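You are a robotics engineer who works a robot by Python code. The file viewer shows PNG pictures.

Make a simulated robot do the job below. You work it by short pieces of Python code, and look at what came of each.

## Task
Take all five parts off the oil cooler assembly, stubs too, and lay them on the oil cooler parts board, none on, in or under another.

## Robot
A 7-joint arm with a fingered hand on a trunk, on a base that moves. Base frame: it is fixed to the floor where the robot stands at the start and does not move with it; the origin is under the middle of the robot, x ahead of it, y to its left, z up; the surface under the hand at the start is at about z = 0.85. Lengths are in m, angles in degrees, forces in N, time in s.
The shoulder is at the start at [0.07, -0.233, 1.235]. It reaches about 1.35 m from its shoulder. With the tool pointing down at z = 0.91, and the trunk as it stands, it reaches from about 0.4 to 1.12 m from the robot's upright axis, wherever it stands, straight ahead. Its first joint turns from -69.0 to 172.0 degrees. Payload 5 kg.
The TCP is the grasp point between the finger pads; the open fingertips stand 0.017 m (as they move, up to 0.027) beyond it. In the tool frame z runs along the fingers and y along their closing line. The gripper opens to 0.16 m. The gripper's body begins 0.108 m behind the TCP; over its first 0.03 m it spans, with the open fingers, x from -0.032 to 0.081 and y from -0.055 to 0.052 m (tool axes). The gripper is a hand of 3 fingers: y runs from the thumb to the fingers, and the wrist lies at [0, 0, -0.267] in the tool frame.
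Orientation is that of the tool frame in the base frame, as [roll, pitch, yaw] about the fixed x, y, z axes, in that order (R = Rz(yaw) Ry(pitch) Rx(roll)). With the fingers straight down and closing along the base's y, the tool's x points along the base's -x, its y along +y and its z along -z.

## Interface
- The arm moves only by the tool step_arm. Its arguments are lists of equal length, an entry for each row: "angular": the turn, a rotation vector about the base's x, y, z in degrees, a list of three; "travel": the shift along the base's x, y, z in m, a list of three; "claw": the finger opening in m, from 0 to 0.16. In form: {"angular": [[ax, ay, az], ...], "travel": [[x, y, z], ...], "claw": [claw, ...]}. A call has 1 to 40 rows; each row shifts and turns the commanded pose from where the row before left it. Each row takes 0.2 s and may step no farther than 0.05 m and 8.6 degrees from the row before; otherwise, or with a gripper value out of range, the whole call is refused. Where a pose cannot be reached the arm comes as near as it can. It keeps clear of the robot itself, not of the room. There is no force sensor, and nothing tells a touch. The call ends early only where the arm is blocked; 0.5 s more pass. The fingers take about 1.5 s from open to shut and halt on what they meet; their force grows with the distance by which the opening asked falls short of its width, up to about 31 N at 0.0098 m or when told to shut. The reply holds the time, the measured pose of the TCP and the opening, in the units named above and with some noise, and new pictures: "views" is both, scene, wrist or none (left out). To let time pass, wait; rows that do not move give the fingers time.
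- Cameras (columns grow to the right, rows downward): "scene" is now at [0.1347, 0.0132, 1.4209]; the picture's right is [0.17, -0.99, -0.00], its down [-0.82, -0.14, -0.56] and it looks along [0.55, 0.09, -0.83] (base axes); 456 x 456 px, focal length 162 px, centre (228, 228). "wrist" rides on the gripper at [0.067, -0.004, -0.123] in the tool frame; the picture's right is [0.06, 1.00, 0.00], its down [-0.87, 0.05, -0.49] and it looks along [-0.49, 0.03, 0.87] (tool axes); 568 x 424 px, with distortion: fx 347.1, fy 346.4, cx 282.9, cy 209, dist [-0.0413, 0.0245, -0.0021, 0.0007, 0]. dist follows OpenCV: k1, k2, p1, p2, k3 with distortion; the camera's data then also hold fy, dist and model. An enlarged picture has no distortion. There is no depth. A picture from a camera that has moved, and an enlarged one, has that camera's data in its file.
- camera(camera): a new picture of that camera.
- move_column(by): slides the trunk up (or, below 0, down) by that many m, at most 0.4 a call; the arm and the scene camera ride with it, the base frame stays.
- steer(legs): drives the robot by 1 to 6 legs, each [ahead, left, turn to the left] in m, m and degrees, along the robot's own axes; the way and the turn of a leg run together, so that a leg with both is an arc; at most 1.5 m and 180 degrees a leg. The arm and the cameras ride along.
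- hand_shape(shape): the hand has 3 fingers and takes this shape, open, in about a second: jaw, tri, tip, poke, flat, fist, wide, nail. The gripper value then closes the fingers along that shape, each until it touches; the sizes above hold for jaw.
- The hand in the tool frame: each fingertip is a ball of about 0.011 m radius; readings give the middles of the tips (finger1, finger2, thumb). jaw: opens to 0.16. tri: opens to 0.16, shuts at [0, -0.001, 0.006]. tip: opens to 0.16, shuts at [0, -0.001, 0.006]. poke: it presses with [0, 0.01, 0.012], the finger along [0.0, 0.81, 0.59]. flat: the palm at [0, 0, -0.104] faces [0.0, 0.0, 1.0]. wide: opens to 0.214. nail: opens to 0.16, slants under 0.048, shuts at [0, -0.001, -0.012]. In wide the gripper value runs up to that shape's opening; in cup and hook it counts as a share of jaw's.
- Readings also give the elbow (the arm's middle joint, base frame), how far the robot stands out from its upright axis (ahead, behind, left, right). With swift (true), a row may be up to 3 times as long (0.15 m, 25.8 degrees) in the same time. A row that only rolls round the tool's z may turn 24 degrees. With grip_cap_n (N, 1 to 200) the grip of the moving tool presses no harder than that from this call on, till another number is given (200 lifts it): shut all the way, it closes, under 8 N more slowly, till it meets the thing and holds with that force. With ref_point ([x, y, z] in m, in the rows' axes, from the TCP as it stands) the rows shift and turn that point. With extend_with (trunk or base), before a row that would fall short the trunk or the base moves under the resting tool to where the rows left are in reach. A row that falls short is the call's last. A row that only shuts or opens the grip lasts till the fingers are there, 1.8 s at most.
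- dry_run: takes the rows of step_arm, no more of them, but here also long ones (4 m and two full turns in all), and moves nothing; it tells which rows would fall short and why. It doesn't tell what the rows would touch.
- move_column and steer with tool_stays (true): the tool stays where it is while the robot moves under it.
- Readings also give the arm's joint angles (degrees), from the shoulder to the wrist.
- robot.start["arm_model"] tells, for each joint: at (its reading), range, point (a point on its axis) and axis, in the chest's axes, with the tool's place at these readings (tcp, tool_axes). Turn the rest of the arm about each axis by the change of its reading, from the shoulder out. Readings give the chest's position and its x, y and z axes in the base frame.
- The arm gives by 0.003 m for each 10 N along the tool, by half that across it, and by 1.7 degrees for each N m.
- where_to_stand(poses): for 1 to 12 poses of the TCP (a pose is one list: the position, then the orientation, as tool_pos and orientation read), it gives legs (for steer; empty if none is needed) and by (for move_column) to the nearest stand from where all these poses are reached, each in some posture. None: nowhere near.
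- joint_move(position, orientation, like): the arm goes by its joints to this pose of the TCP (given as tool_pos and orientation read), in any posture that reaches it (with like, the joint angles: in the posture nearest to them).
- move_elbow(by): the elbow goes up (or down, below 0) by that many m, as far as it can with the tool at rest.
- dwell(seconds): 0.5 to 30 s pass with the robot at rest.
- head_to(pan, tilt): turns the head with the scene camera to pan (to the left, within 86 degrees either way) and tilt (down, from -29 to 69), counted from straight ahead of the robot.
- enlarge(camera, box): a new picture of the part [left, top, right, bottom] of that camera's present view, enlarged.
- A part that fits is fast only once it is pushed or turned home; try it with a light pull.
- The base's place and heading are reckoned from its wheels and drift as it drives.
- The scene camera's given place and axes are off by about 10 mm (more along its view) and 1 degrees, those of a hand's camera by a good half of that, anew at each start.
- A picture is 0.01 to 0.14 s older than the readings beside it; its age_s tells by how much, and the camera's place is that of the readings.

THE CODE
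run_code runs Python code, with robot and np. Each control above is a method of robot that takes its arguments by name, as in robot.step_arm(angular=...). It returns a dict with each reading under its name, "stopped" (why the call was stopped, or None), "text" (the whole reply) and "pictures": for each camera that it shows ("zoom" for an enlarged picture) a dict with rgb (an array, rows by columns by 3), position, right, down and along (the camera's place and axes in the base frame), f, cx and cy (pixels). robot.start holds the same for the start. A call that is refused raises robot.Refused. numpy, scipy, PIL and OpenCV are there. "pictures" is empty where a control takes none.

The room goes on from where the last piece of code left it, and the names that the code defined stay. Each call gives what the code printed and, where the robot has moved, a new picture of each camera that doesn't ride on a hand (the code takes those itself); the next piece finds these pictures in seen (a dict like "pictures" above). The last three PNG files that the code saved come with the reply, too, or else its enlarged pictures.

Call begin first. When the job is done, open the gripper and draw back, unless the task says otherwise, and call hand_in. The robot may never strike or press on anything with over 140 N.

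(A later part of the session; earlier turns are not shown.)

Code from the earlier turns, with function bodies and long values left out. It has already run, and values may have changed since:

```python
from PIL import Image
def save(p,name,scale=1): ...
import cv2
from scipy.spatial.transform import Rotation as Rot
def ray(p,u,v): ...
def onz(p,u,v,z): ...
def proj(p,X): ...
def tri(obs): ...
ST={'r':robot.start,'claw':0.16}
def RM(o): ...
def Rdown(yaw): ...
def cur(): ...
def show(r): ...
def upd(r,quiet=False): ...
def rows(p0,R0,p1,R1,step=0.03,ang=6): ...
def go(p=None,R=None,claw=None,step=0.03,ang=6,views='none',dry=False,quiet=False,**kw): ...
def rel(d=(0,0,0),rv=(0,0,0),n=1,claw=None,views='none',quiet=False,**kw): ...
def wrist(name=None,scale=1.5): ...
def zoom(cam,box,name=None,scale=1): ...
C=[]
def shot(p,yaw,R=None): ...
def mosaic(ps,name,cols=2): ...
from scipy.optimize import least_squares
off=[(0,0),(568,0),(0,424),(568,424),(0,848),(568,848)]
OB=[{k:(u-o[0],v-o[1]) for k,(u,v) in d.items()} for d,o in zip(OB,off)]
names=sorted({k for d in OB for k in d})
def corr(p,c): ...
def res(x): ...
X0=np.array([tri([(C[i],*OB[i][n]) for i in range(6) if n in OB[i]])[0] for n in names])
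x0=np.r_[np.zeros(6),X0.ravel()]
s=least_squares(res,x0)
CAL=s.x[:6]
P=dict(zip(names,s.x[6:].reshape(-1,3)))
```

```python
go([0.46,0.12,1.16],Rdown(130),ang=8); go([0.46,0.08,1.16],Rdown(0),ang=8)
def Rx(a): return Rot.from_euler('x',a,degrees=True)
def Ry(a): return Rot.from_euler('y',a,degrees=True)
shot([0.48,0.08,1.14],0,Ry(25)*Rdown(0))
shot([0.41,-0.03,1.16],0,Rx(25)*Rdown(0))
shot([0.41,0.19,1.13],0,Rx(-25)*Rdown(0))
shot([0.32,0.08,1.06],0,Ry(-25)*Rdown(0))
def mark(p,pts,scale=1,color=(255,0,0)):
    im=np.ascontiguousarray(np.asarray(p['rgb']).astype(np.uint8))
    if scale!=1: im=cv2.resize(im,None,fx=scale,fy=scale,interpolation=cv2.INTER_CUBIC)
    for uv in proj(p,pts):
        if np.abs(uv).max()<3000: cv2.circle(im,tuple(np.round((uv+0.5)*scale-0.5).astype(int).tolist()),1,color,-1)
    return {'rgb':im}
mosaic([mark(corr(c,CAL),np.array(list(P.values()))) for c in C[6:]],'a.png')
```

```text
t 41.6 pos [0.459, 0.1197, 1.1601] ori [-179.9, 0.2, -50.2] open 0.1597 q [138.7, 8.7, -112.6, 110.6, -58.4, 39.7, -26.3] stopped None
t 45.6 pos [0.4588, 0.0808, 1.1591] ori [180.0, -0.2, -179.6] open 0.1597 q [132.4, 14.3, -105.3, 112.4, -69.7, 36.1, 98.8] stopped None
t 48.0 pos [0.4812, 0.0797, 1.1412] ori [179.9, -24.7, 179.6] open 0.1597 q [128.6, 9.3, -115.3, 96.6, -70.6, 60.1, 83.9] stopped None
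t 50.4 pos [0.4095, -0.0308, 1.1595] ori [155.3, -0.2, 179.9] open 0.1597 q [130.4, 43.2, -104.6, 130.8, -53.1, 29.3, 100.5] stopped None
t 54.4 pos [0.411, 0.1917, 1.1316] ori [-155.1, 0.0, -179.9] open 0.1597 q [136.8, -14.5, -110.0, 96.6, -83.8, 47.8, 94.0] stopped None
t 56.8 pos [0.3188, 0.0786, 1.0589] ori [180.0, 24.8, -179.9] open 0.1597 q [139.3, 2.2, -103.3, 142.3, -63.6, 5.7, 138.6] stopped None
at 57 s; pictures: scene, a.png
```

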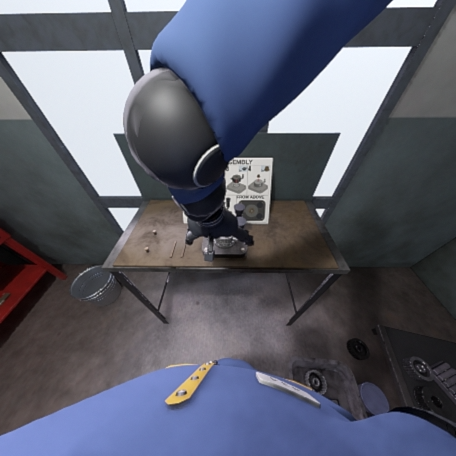

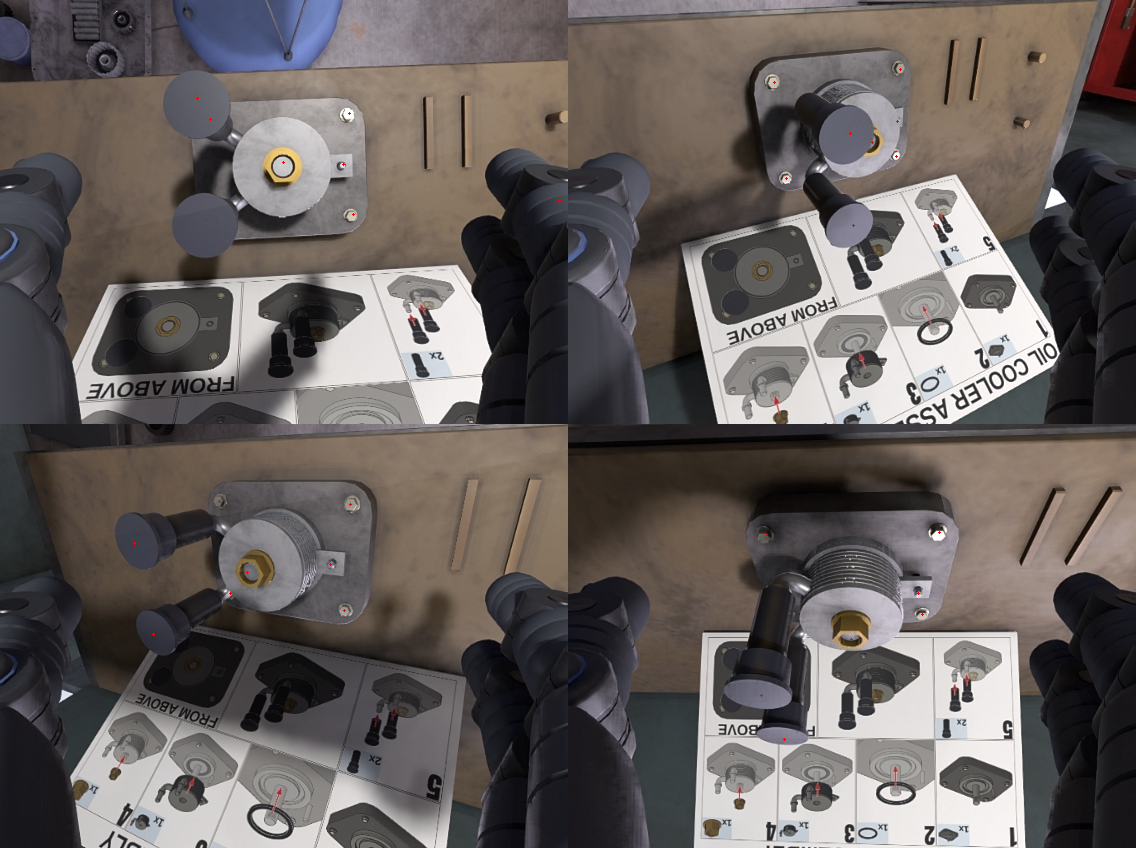

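```python
go([0.40,0.08,1.14],Rdown(0))
off2=[(0,0),(568,0),(0,424),(568,424)]
OB2=[dict(FL=(347.5,115),BL=(350.5,215.5),stud=(282.5,166),pin=(341,165.5),capN=(196.5,105),capF=(205.5,226)),
dict(FR=(773,82),FL=(899,69),BR=(785,178),BL=(895,156),capN=(847,134),capF=(850,225),peg1=(1025,123),peg2=(1041,58)),
dict(FR=(219,501),FL=(352,504),BL=(346,610),stud=(250,573),pin=(333,564),capN=(137,543),capF=(157,634)),
dict(FR=(764,534),FL=(938,533),BL=(922,615),pin=(918,594),capN=(758,693))]
OB=OB[:6]+[{k:(u-o[0],v-o[1]) for k,(u,v) in d.items()} for d,o in zip(OB2,off2)]
OB[2]['peg2']=(322,775-424); OB[3]['peg2']=(670-568,692-424)
sift=cv2.SIFT_create(contrastThreshold=0.02)
KP=[]
for c in C:
    g=cv2.cvtColor(np.asarray(c['rgb']).astype(np.uint8),cv2.COLOR_RGB2GRAY)
    m=np.ones_like(g)*255; m[140:,:90]=0; m[140:,455:]=0
    KP.append(sift.detectAndCompute(g,m))
bf=cv2.BFMatcher(); M=[]
CC=[corr(c,CAL) for c in C]
for i in range(10):
    for j in range(i+1,10):
        got=[]
        for a,b in bf.knnMatch(KP[i][1],KP[j][1],k=2):
            if a.distance<0.7*b.distance:
                ua,ub=KP[i][0][a.queryIdx].pt,KP[j][0][a.trainIdx].pt
                X,e=tri([(CC[i],*ua),(CC[j],*ub)])
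                if np.abs(e).max()<3 and 0.8<X[2]<1.2 and 0.3<X[0]<0.8: got.append((i,j,ua,ub,X))
        M+=got[:40]
print(len(M))
```

```text
t 58.8 pos [0.4015, 0.08, 1.1388] ori [180.0, -0.1, -179.7] open 0.1597 q [135.9, 14.1, -107.0, 120.5, -61.9, 35.5, 108.3] stopped None
1060
at 59 s; pictures: scene
```

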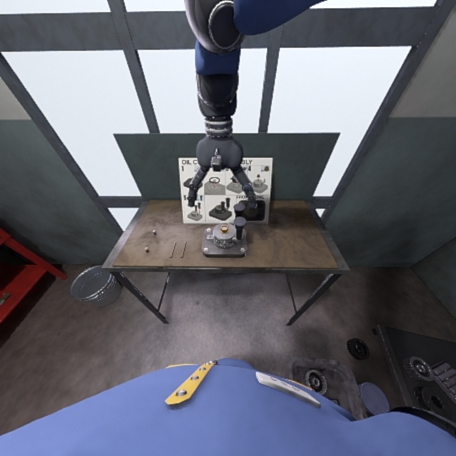

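```python
names=sorted({k for d in OB for k in d})
def nrm(p,uv):
    K=np.array([[p['f'],0,p['cx']],[0,p['fy'],p['cy']],[0,0,1.]])
    x=cv2.undistortPoints(np.array([[uv]],float),K,np.array(p['dist'],float))[0,0]; return np.r_[x,1]
I=np.array([m[0] for m in M]);J=np.array([m[1] for m in M])
NA=np.array([nrm(C[0],m[2]) for m in M]);NB=np.array([nrm(C[0],m[3]) for m in M])
def res2(x):
    c=x[:6];pv=x[6:66].reshape(10,6);X=x[66:].reshape(-1,3);o=[]
    Q=[corr(C[i],c+pv[i]) for i in range(10)]
    for i in range(10):
        ks=list(OB[i]); o+=list(((proj(Q[i],X[[names.index(n) for n in ks]])-np.array([OB[i][n] for n in ks]))/0.8).ravel())
    O=np.array([q['position'] for q in Q]);MM=np.array([np.stack([q['right'],q['down'],q['along']],1) for q in Q])
    da=np.einsum('nij,nj->ni',MM[I],NA);db=np.einsum('nij,nj->ni',MM[J],NB);b=O[J]-O[I];b/=np.linalg.norm(b,axis=1)[:,None]
    na=np.cross(b,da);nb=np.cross(b,db)
    e=np.sum(na*db,1)/np.sqrt(np.sum(na**2,1)+np.sum(nb**2,1))*347/0.5
    return np.r_[o,e,c[:3]/0.006,c[3:]/0.012,(pv[:,:3]/0.0008).ravel(),(pv[:,3:]/0.002).ravel()]
X0=np.array([tri([(CC[i],*OB[i][n]) for i in range(10) if n in OB[i]])[0] for n in names])
s=least_squares(res2,np.r_[CAL,np.zeros(60),X0.ravel()],loss='soft_l1',x_scale=0.001,max_nfev=30)
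print(np.sqrt(np.mean(s.fun**2)),s.x[:3],np.degrees(s.x[3:6]))
print(np.sqrt(np.diag(np.linalg.inv(s.jac.T@s.jac)))[:6])
CAL=s.x[:6]; PV=s.x[6:66].reshape(10,6); print(PV)
P=dict(zip(names,s.x[66:].reshape(-1,3)))
for n in names: print(n,P[n])
CC=[corr(C[i],CAL+PV[i]) for i in range(10)]
XS=np.array([tri([(CC[m[0]],*m[2]),(CC[m[1]],*m[3])])[0] for m in M])
t=XS[(XS[:,0]<0.56)&(XS[:,2]<0.88)]; print(len(t),np.percentile(t[:,2],[10,25,50,75,90]))
```

```text
1.047181257547184 [0.0008 0.001  0.0037] [0.1294 0.1186 0.017 ]
[0.0006 0.0011 0.0041 0.0015 0.0019 0.0029]
[[ 0.      0.0003  0.0001  0.0001 -0.0001 -0.0012]
 [-0.0002  0.001   0.0003 -0.      0.0012 -0.0011]
 [-0.0003 -0.0009 -0.0001 -0.0004  0.0001  0.0019]
 [ 0.0006  0.0002  0.0006  0.0018 -0.0009  0.0008]
 [-0.0001 -0.0002 -0.0006  0.0003 -0.0018  0.0004]
 [-0.0007 -0.      0.0008 -0.0004 -0.0005  0.0008]
 [ 0.0017  0.0002 -0.0011  0.003  -0.0014  0.0021]
 [-0.0002 -0.     -0.0002 -0.0012  0.0017 -0.0005]
 [-0.0008 -0.0002  0.0005 -0.0008  0.002  -0.001 ]
 [ 0.0008 -0.0002 -0.0004 -0.0009  0.0001 -0.0018]]
BL [0.5078 0.1671 0.8939]
BR [0.5234 0.0162 0.8888]
FL [0.3973 0.1564 0.8936]
FR [0.4117 0.0049 0.8927]
capF [0.5061 0.032  1.0385]
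capN [0.4248 0.0243 1.0389]
peg1 [0.4824 0.4234 0.879 ]
peg2 [0.3817 0.4152 0.8785]
pin [0.454  0.1494 0.9114]
stud [0.4594 0.0859 0.9651]
19 [0.8583 0.8629 0.8646 0.8653 0.8672]
at 59 s; pictures: none, as the robot has not moved
```

```python
def wcal(name=None,scale=1.5):
    return corr(wrist(name,scale),CAL)
def sphere_outline(p,X,r,n=40):
    d=X-p['position'];L=np.linalg.norm(d);d/=L;a=np.cross(d,[0,0,1.]);a/=np.linalg.norm(a);b=np.cross(d,a)
    t=np.linspace(0,2*np.pi,n,endpoint=False); rr=r*np.sqrt(1-(r/L)**2)
    return X-d*r*r/L+rr*(np.outer(np.cos(t),a)+np.outer(np.sin(t),b))
def tips():
    p,R=cur(); return p+R.apply(np.array(ST['r']['fingertips']))
def bright(im,g=0.55): return (255*(np.asarray(im)/255.)**g).astype(np.uint8)
def tipmark(scale=1):
    w=wcal(); w['rgb']=bright(w['rgb']); return mark(w,np.vstack([sphere_outline(w,X,0.011) for X in tips()]),scale)
go([0.42,-0.12,1.14],Rdown(0)); upd(robot.dwell(seconds=0.5))
ims=[tipmark()]
rel(claw=0.04); upd(robot.dwell(seconds=0.5)); print(ST['r']['fingertips']); ims.append(tipmark())
for sh in ['tri','tip','nail']:
    upd(robot.hand_shape(shape=sh)); print(sh,ST['r']['fingertips'])
    rel(claw=0.04); upd(robot.dwell(seconds=0.5)); print(ST['r']['fingertips']); ims.append(tipmark())
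    ims[-1]['z']=zoom('scene',[200,130,320,250])
mosaic(ims,'a.png'); mosaic([i['z'] for i in ims[2:]],'b.png',3)
```

```text
t 61.3 pos [0.4193, -0.1219, 1.1427] ori [-180.0, 0.0, 179.8] open 0.1597 q [140.8, 33.1, -116.0, 128.5, -67.3, 34.8, 92.7] stopped None
t 61.8 pos [0.4194, -0.1218, 1.1427] ori [-179.9, 0.0, 179.8] open 0.1597 q [140.8, 33.1, -116.0, 128.4, -67.3, 34.8, 92.7] stopped None
t 65.1 pos [0.4191, -0.1205, 1.1416] ori [-179.9, 0.0, 179.8] open 0.0395 q [140.7, 33.0, -116.0, 128.4, -67.2, 34.7, 92.8] stopped None
t 65.6 pos [0.4191, -0.1205, 1.1416] ori [-179.9, 0.0, 179.8] open 0.0395 q [140.7, 33.0, -116.0, 128.4, -67.2, 34.7, 92.8] stopped None
[[0.0141, 0.0301, 0.0051], [-0.015, 0.0302, 0.0061], [0.0, -0.0321, 0.0051]]
t 66.5 pos [0.4191, -0.1205, 1.1416] ori [-179.9, 0.0, 179.8] open 0.1594 q [140.7, 33.0, -116.0, 128.4, -67.2, 34.7, 92.8] stopped None
tri [[0.0157, 0.0881, 0.0075], [-0.0148, 0.088, 0.0072], [-0.0004, -0.0884, 0.0065]]
t 69.1 pos [0.4191, -0.1205, 1.1416] ori [-179.9, 0.0, 179.8] open 0.0382 q [140.7, 33.0, -116.0, 128.4, -67.2, 34.7, 92.8] stopped None
t 69.6 pos [0.4191, -0.1205, 1.1416] ori [-179.9, 0.0, 179.8] open 0.0393 q [140.7, 33.0, -116.0, 128.4, -67.2, 34.7, 92.8] stopped None
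[[0.0148, 0.0302, 0.0065], [-0.0148, 0.0296, 0.0069], [-0.0003, -0.0312, 0.0047]]
t 70.5 pos [0.4191, -0.1205, 1.1416] ori [-179.9, 0.0, 179.8] open 0.1524 q [140.7, 33.0, -116.0, 128.4, -67.2, 34.7, 92.8] stopped None
tip [[0.0154, 0.0891, 0.0071], [-0.0147, 0.0888, 0.0071], [-0.0001, -0.0904, 0.0055]]
t 73.3 pos [0.4191, -0.1205, 1.1416] ori [-179.9, 0.0, 179.8] open 0.0385 q [140.7, 33.0, -116.0, 128.4, -67.2, 34.7, 92.8] stopped None
t 73.8 pos [0.4191, -0.1205, 1.1416] ori [-179.9, 0.0, 179.8] open 0.0399 q [140.7, 33.0, -116.0, 128.4, -67.2, 34.7, 92.8] stopped None
[[0.0155, 0.0309, 0.0063], [-0.0152, 0.0292, 0.0062], [0.0006, -0.0327, 0.0049]]
t 74.7 pos [0.4191, -0.1205, 1.1416] ori [-179.9, 0.0, 179.8] open 0.1595 q [140.7, 33.0, -116.0, 128.4, -67.2, 34.7, 92.8] stopped None
nail [[0.0154, 0.0889, 0.0069], [-0.0154, 0.0883, 0.007], [-0.0005, -0.0889, 0.0066]]
t 77.8 pos [0.4191, -0.1205, 1.1416] ori [-179.9, 0.0, 179.8] open 0.0386 q [140.7, 33.0, -116.0, 128.4, -67.2, 34.7, 92.8] stopped None
t 78.3 pos [0.4191, -0.1205, 1.1416] ori [-179.9, 0.0, 179.8] open 0.0382 q [140.7, 33.0, -116.0, 128.4, -67.2, 34.7, 92.8] stopped None
[[0.0153, 0.0307, -0.0125], [-0.0157, 0.0296, -0.0115], [0.0002, -0.0323, -0.0133]]
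at 78 s; pictures: scene, a.png, b.png
```

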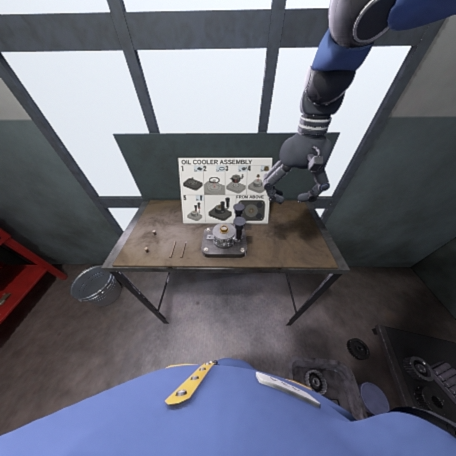

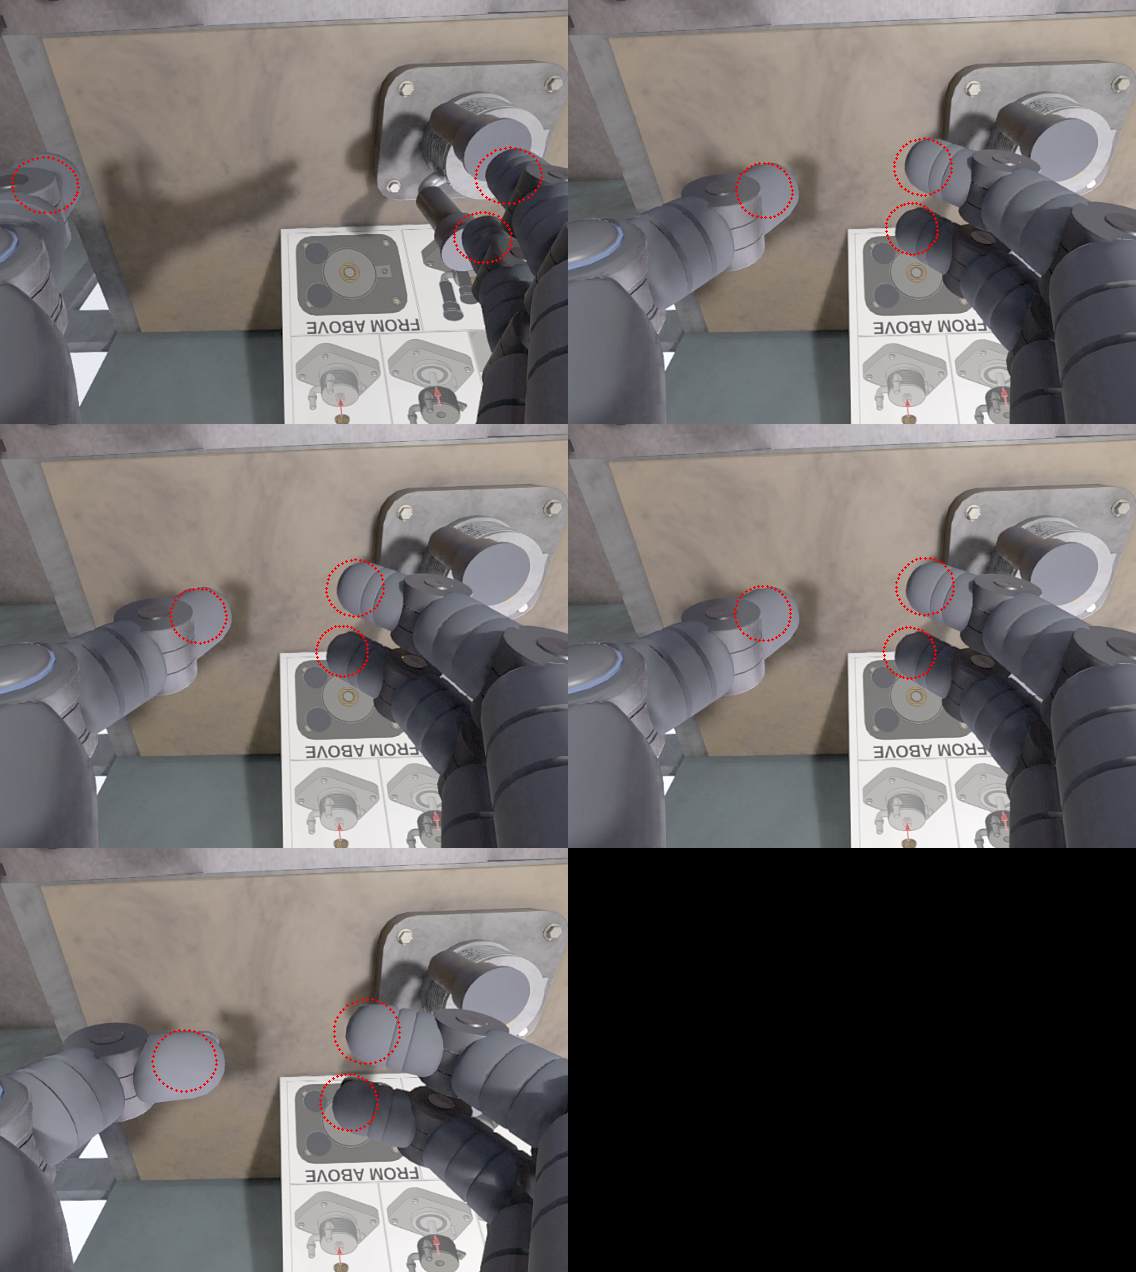

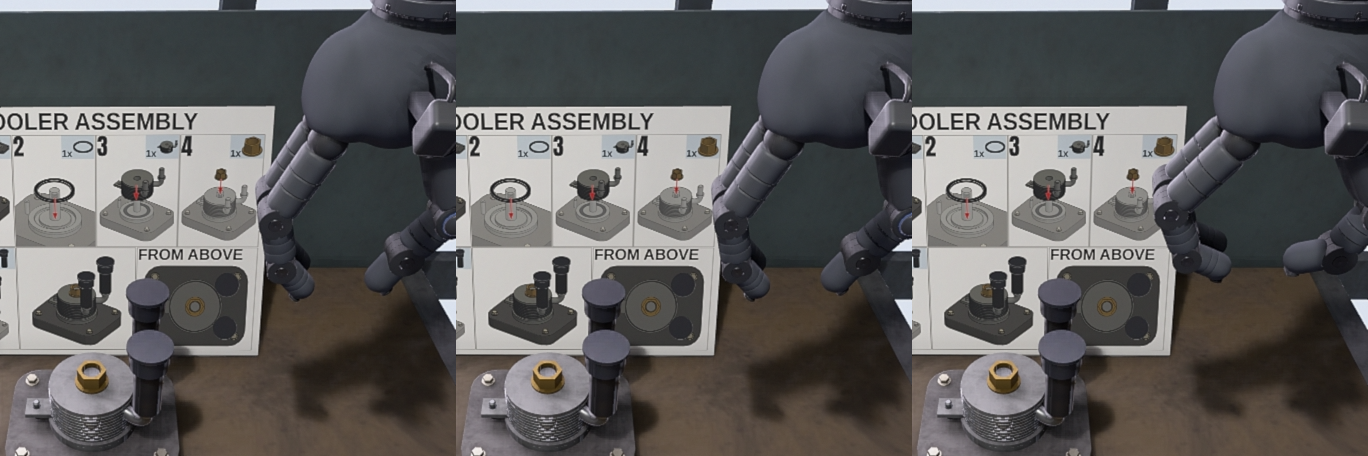

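```python
def circ(c,r,z=None,n=48):
    t=np.linspace(0,2*np.pi,n,endpoint=False); z=c[2] if z is None else z
    return np.stack([c[0]+r*np.cos(t),c[1]+r*np.sin(t),np.full(n,z)],1)
def crop(p,pts,box,scale=4,g=0.6):
    q=dict(p); q['rgb']=bright(p['rgb'],g); im=mark(q,pts,scale)['rgb']
    return {'rgb':im[box[1]*scale:box[3]*scale,box[0]*scale:box[2]*scale]}
pts=np.vstack([circ(P['capN'],0.021),circ(P['capF'],0.021),circ(P['capN'],0.018,1.019),circ(P['capN'],0.014,0.945),circ(P['capF'],0.014,0.945),circ(P['stud'],0.045,0.952),circ(P['stud'],0.017,0.955),circ(P['stud'],0.0155,0.972)])
save(crop(CC[8],pts,[100,50,380,250]),'a.png')
save(crop(CC[9],pts,[140,70,400,330]),'b.png')
pts=np.vstack([circ(P['peg1'],0.007),circ(P['peg2'],0.007),circ(P['peg1'],0.007,0.86),circ(P['peg2'],0.007,0.86)])
save(crop(CC[7],pts,[370,20,500,140],7),'c.png')
```

```text
at 78 s; pictures: a.png, b.png, c.png
```

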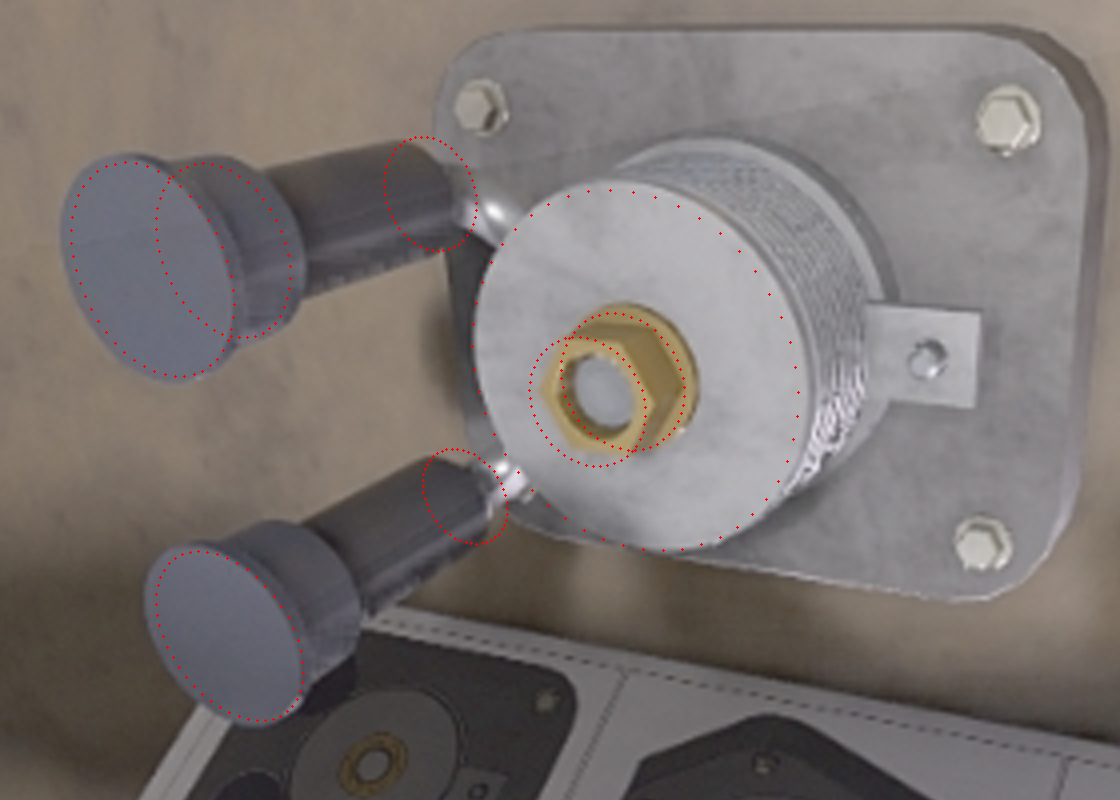

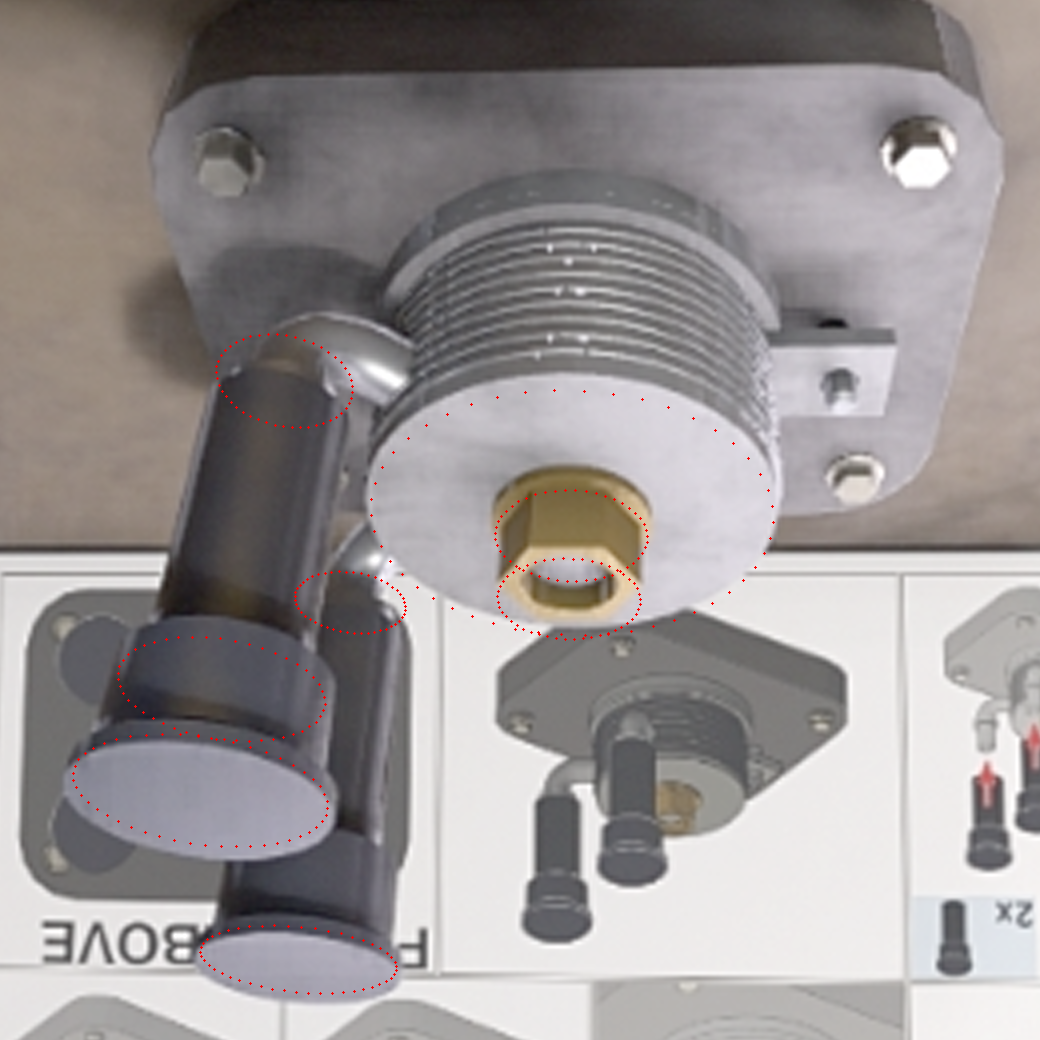

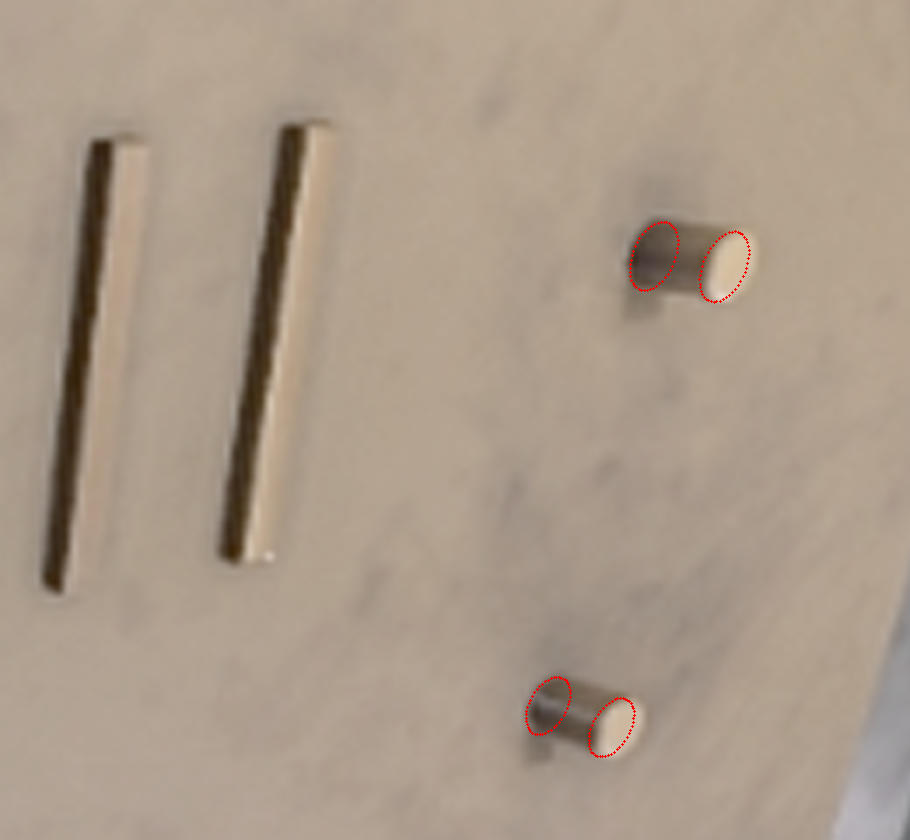

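```python
upd(robot.hand_shape(shape='jaw')); ST['claw']=0.16
def fine(p,R,tol=0.0008,n=2,**kw):
    for i in range(n):
        p0,R0=cur()
        if np.linalg.norm(p0-p)<tol and (R*R0.inv()).magnitude()<0.006: break
        go(p,R,quiet=True,**kw); upd(robot.dwell(seconds=0.5),True)
    show(ST['r'])
YAW=5.4; R5=Rdown(YAW)
gN=np.r_[P['capN'][:2],0]+R5.apply([0,-0.0012,0])
go([gN[0],gN[1],1.13],R5,claw=0.07)
go([gN[0],gN[1],1.075],R5); fine(np.array([gN[0],gN[1],1.075]),R5)
w=wcal()
pts=np.vstack([circ(P['capN'],0.0225),circ(P['capF'],0.0225),circ(P['stud'],0.046,0.949),circ(P['stud'],0.0155,0.967)])
save(crop(w,pts,[0,0,568,424],2),'a.png')
zoom('scene',[190,170,290,270],'b.png',1.5)
```

```text
t 79.2 pos [0.419, -0.1205, 1.1415] ori [-179.9, 0.0, 179.8] open 0.154 q [140.7, 33.0, -116.0, 128.4, -67.2, 34.7, 92.8] stopped None
t 80.7 pos [0.4247, 0.0256, 1.1289] ori [180.0, 0.1, -174.6] open 0.0873 q [135.9, 19.1, -110.4, 121.9, -63.0, 34.1, 97.9] stopped None
t 81.7 pos [0.4247, 0.0224, 1.0761] ori [179.8, 0.2, -174.7] open 0.0701 q [132.1, 18.5, -112.2, 124.0, -61.1, 28.4, 99.7] stopped None
t 83.6 pos [0.4238, 0.0227, 1.0758] ori [-179.8, 0.0, -174.7] open 0.0701 q [132.1, 18.2, -112.2, 123.8, -61.4, 28.4, 99.7] stopped None
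at 84 s; pictures: scene, a.png, b.png
```

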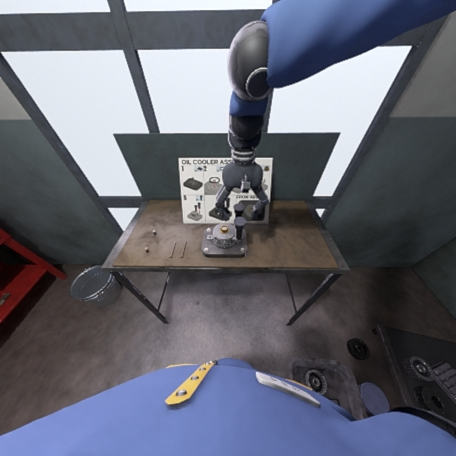

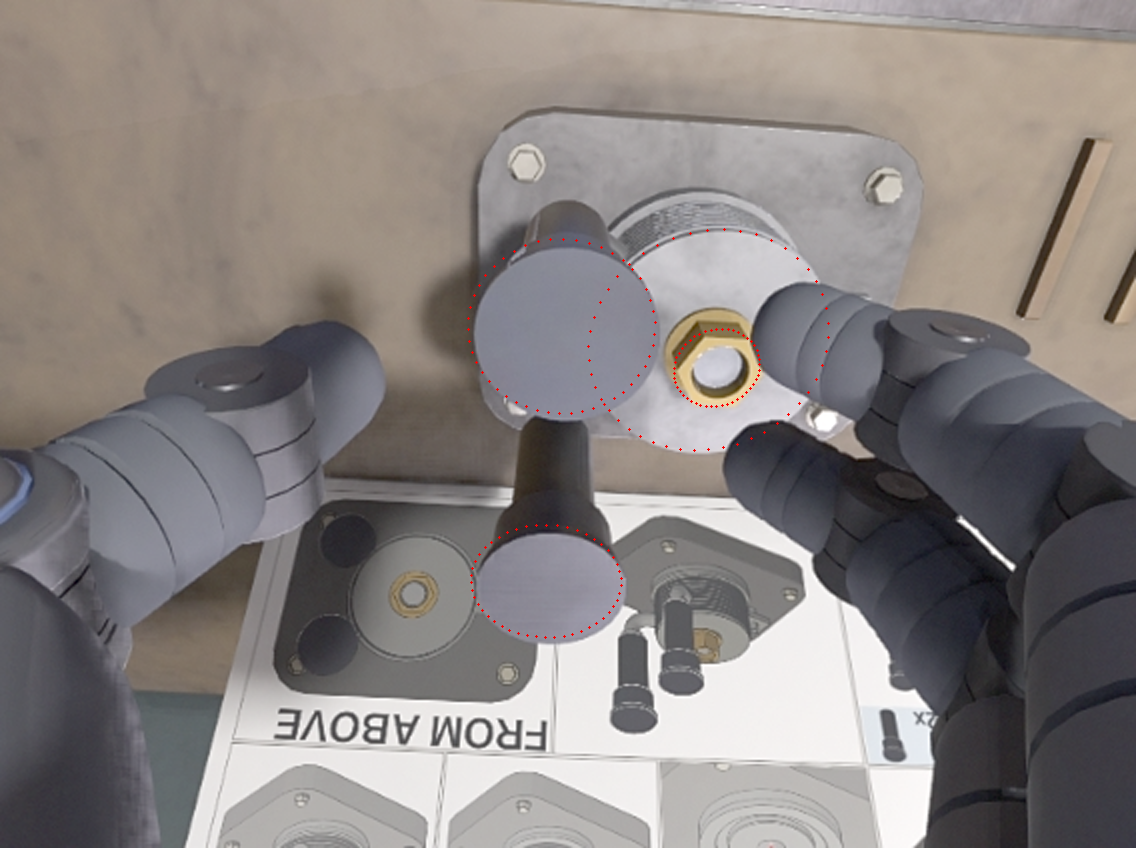

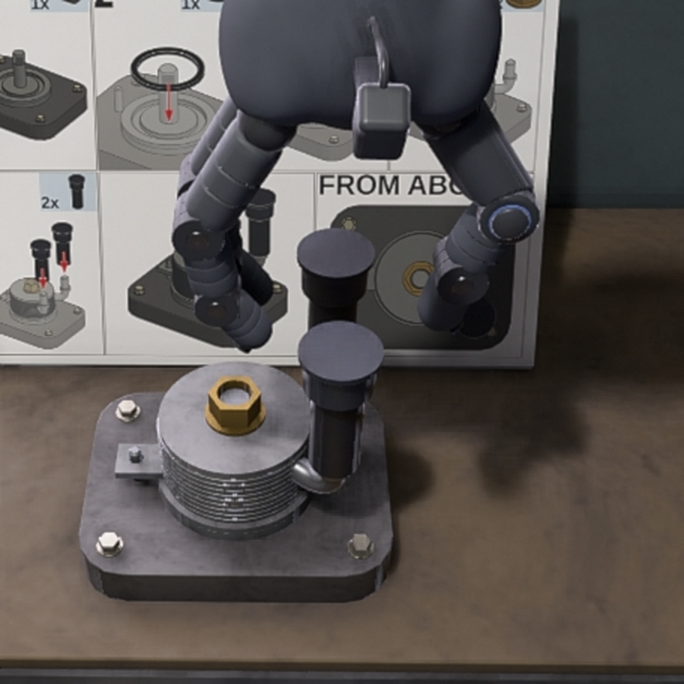

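```python
g=np.array([gN[0]+0.0008,gN[1],1.030])
go(g,R5,step=0.012); fine(g,R5)
rel(claw=0.05); 
rel(claw=0.0); upd(robot.dwell(seconds=0.5)); print(ST['r']['fingertips'])
w=wcal(); save(crop(w,pts,[0,0,568,424],2),'a.png')
zoom('scene',[190,170,290,270],'b.png',1.5)
```

```text
t 84.9 pos [0.4271, 0.0239, 1.0286] ori [179.9, 0.0, -174.4] open 0.0701 q [128.5, 17.5, -113.9, 124.6, -60.1, 23.7, 100.0] stopped None
t 87.1 pos [0.4246, 0.0222, 1.0309] ori [179.8, -0.1, -174.9] open 0.0701 q [128.8, 17.7, -114.1, 125.0, -59.8, 23.8, 100.7] stopped None
t 88.4 pos [0.4246, 0.0222, 1.0309] ori [179.8, -0.1, -174.9] open 0.05 q [128.8, 17.7, -114.1, 125.0, -59.8, 23.8, 100.7] stopped None
t 89.8 pos [0.4238, 0.0218, 1.029] ori [179.8, -0.1, -175.0] open 0.0325 q [128.8, 17.8, -114.1, 125.0, -59.7, 23.7, 100.7] stopped None
t 90.3 pos [0.4238, 0.022, 1.0291] ori [179.8, -0.1, -175.0] open 0.0326 q [128.8, 17.7, -114.1, 125.0, -59.8, 23.8, 100.8] stopped None
[[0.0156, 0.0248, 0.0058], [-0.0151, 0.0275, 0.0063], [-0.0008, -0.0266, 0.0043]]
at 90 s; pictures: scene, a.png, b.png
```

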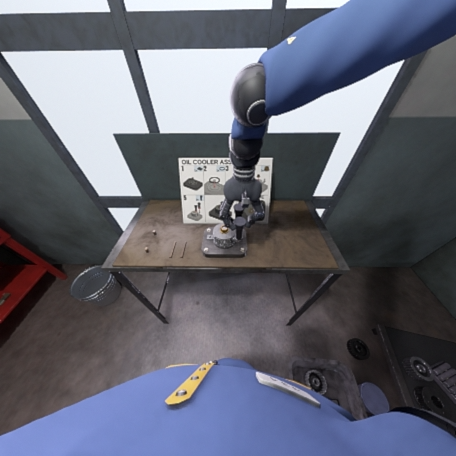

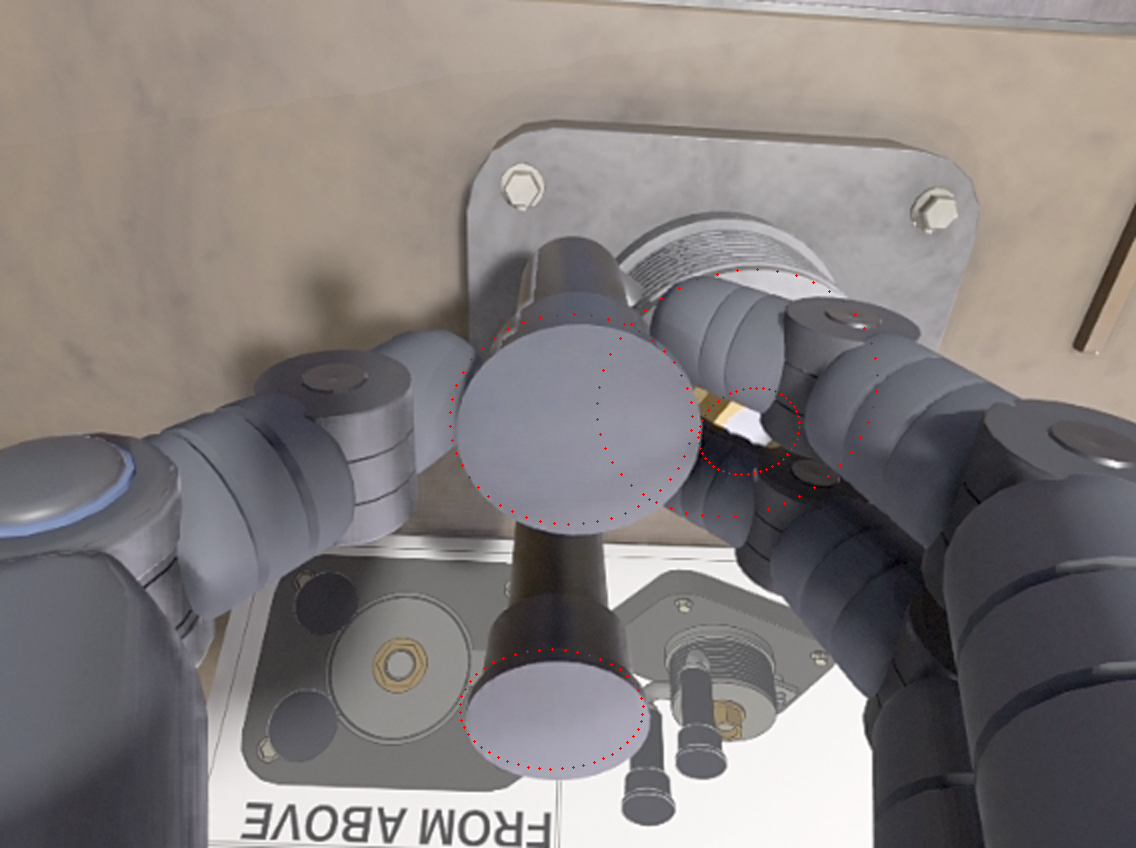

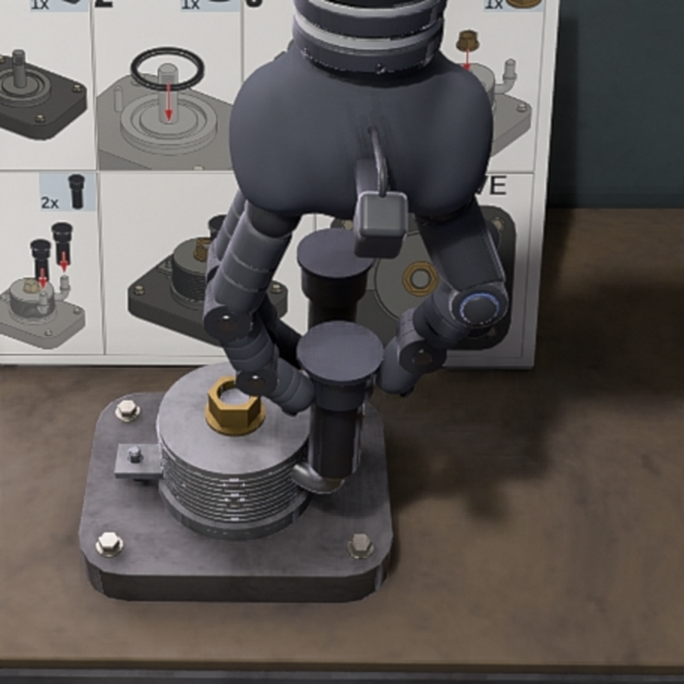

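```python
rel([0,0,0.015],n=8); print(ST['r']['fingertips'])
w=wcal(); save(crop(w,pts,[0,0,568,424],2),'a.png')
zoom('scene',[190,170,290,270],'b.png',1.5)
```

```text
t 92.3 pos [0.4247, 0.0214, 1.0453] ori [179.9, -0.1, -174.9] open 0.0321 q [129.8, 18.0, -113.3, 124.6, -60.4, 25.4, 100.4] stopped None
[[0.0156, 0.0248, 0.0058], [-0.0151, 0.0275, 0.0063], [-0.0008, -0.0266, 0.0043]]
at 92 s; pictures: scene, a.png, b.png
```

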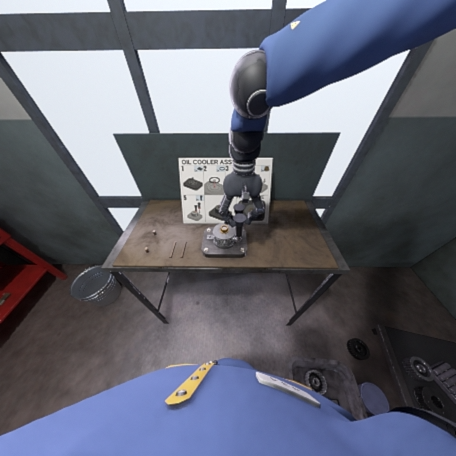

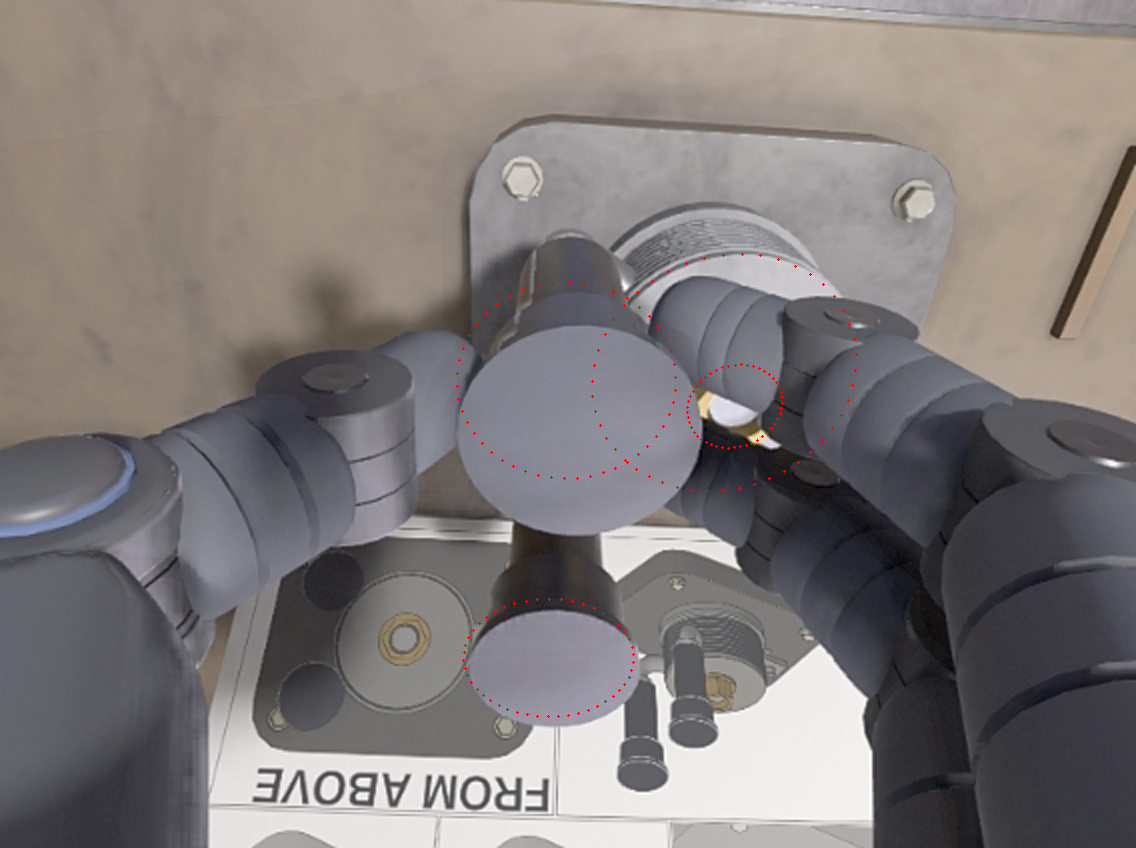

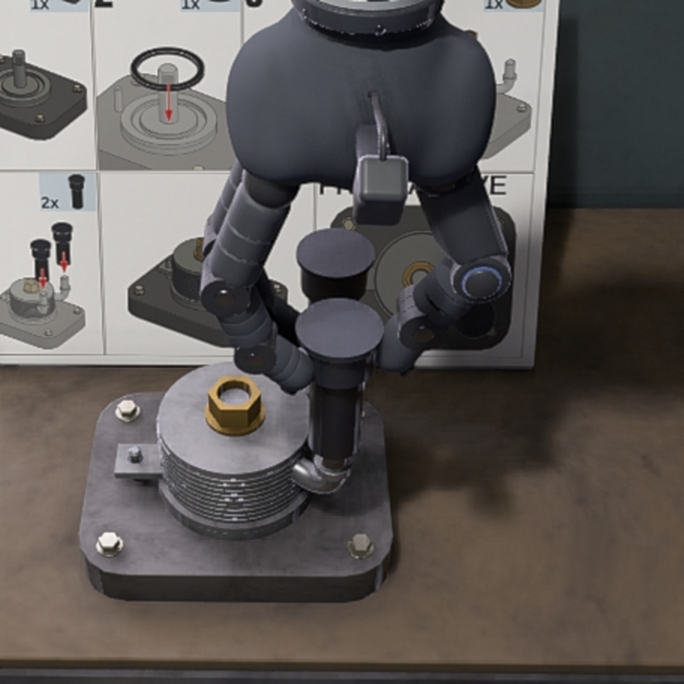

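```python
rel([0,0,0.025],n=8); rel([0,0,0.03],n=4); print(ST['r']['fingertips'])
w=wcal(); save(crop(w,pts,[0,0,568,424],2),'a.png'); wN=w; stN=ST['r']
zN=zoom('scene',[190,170,290,270],'b.png',1.5)
```

```text
t 94.2 pos [0.4237, 0.0227, 1.0698] ori [179.8, -0.1, -174.9] open 0.0321 q [131.8, 18.4, -112.5, 124.1, -60.9, 28.0, 100.0] stopped None
t 95.4 pos [0.4231, 0.0221, 1.1011] ori [179.8, -0.1, -174.9] open 0.0321 q [134.0, 18.9, -111.6, 123.3, -61.6, 31.1, 99.2] stopped None
[[0.0156, 0.0248, 0.0058], [-0.0151, 0.0275, 0.0063], [-0.0008, -0.0266, 0.0043]]
at 95 s; pictures: scene, a.png, b.png
```

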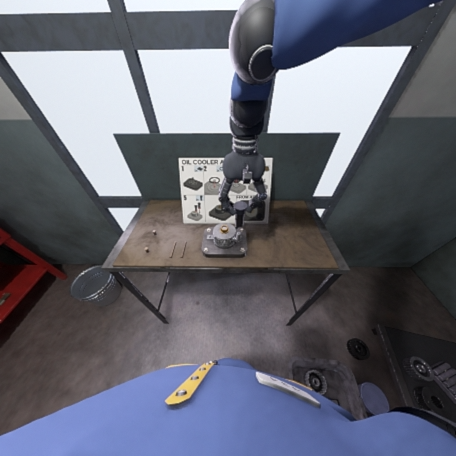

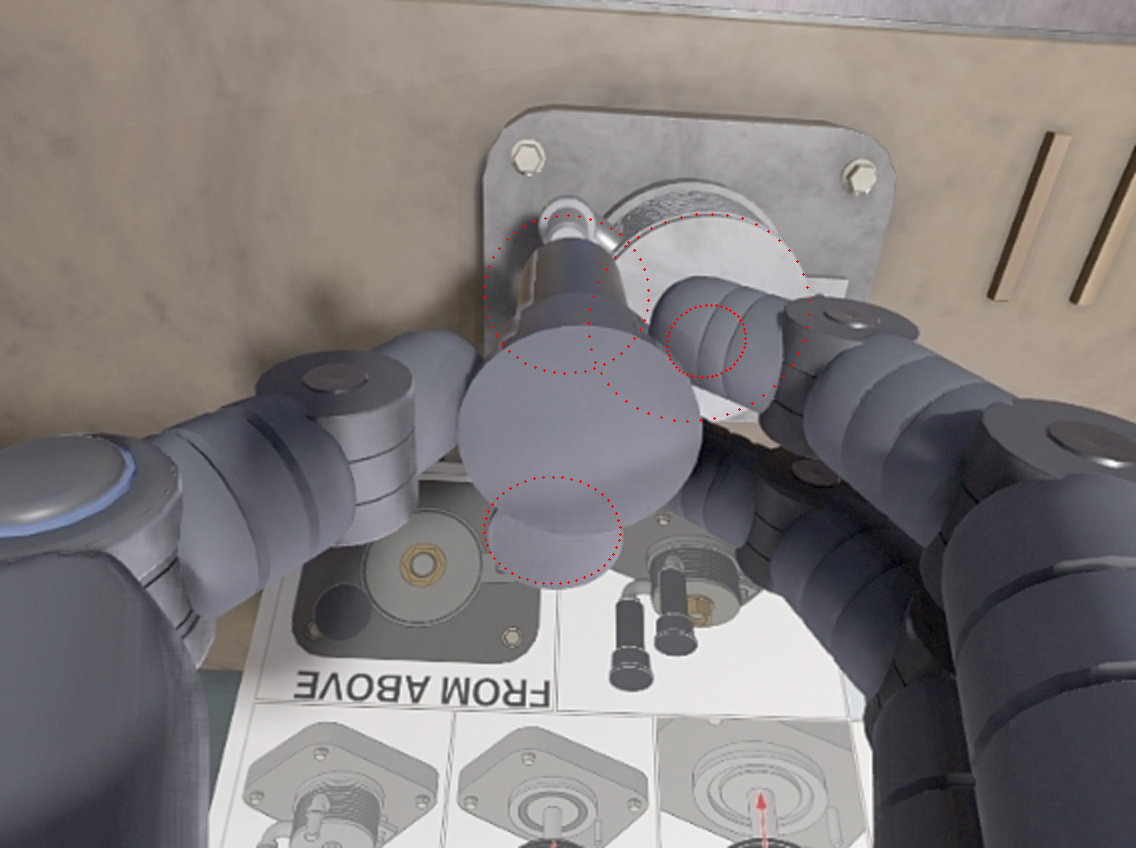

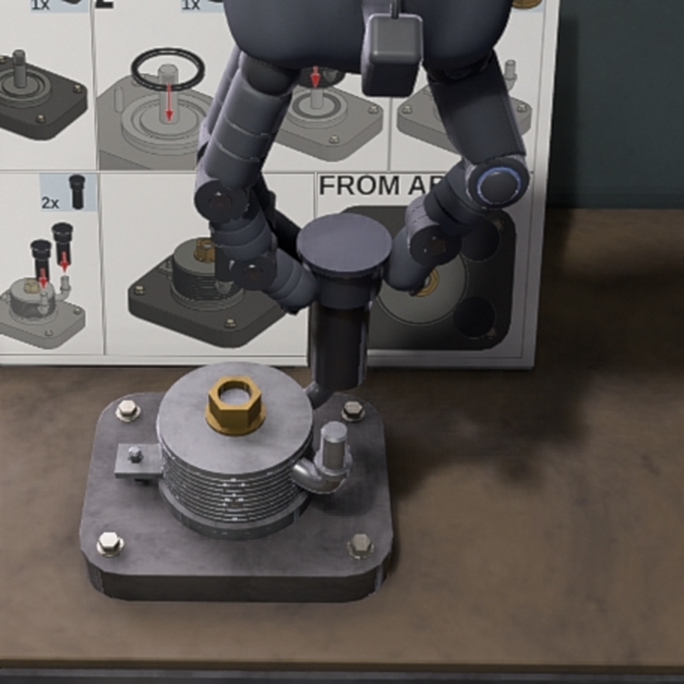

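```python
go([0.42,0.30,1.10],R5,step=0.025)
D=[]
for p in ([0.43,0.37,1.02],[0.43,0.47,1.02],[0.46,0.42,1.0]):
    go(p,R5,step=0.02,quiet=True); upd(robot.dwell(seconds=0.6)); D.append(wcal())
pp=np.vstack([circ(P['peg1'],0.0075,n=16),circ(P['peg2'],0.0075,n=16)])
mosaic([crop(d,pp,[0,0,568,250],2) for d in D],'a.png',1)
```

```text
t 98.4 pos [0.4218, 0.3005, 1.097] ori [-179.9, -0.2, -174.4] open 0.0321 q [130.8, -8.2, -105.8, 99.0, -61.1, 36.3, 105.3] stopped None
t 101.3 pos [0.4301, 0.3701, 1.0211] ori [-179.8, 0.3, -174.5] open 0.0321 q [125.3, -16.3, -108.6, 91.7, -59.5, 32.4, 105.7] stopped None
t 104.2 pos [0.4294, 0.4572, 1.02] ori [179.6, 0.0, -174.5] open 0.0325 q [110.4, -23.4, -93.4, 74.3, -83.4, 20.9, 92.9] stopped None
t 105.8 pos [0.4592, 0.4208, 1.0013] ori [179.7, -0.1, -174.8] open 0.0323 q [114.9, -20.3, -102.3, 78.9, -73.3, 26.7, 95.4] stopped None
at 106 s; pictures: scene, a.png
```

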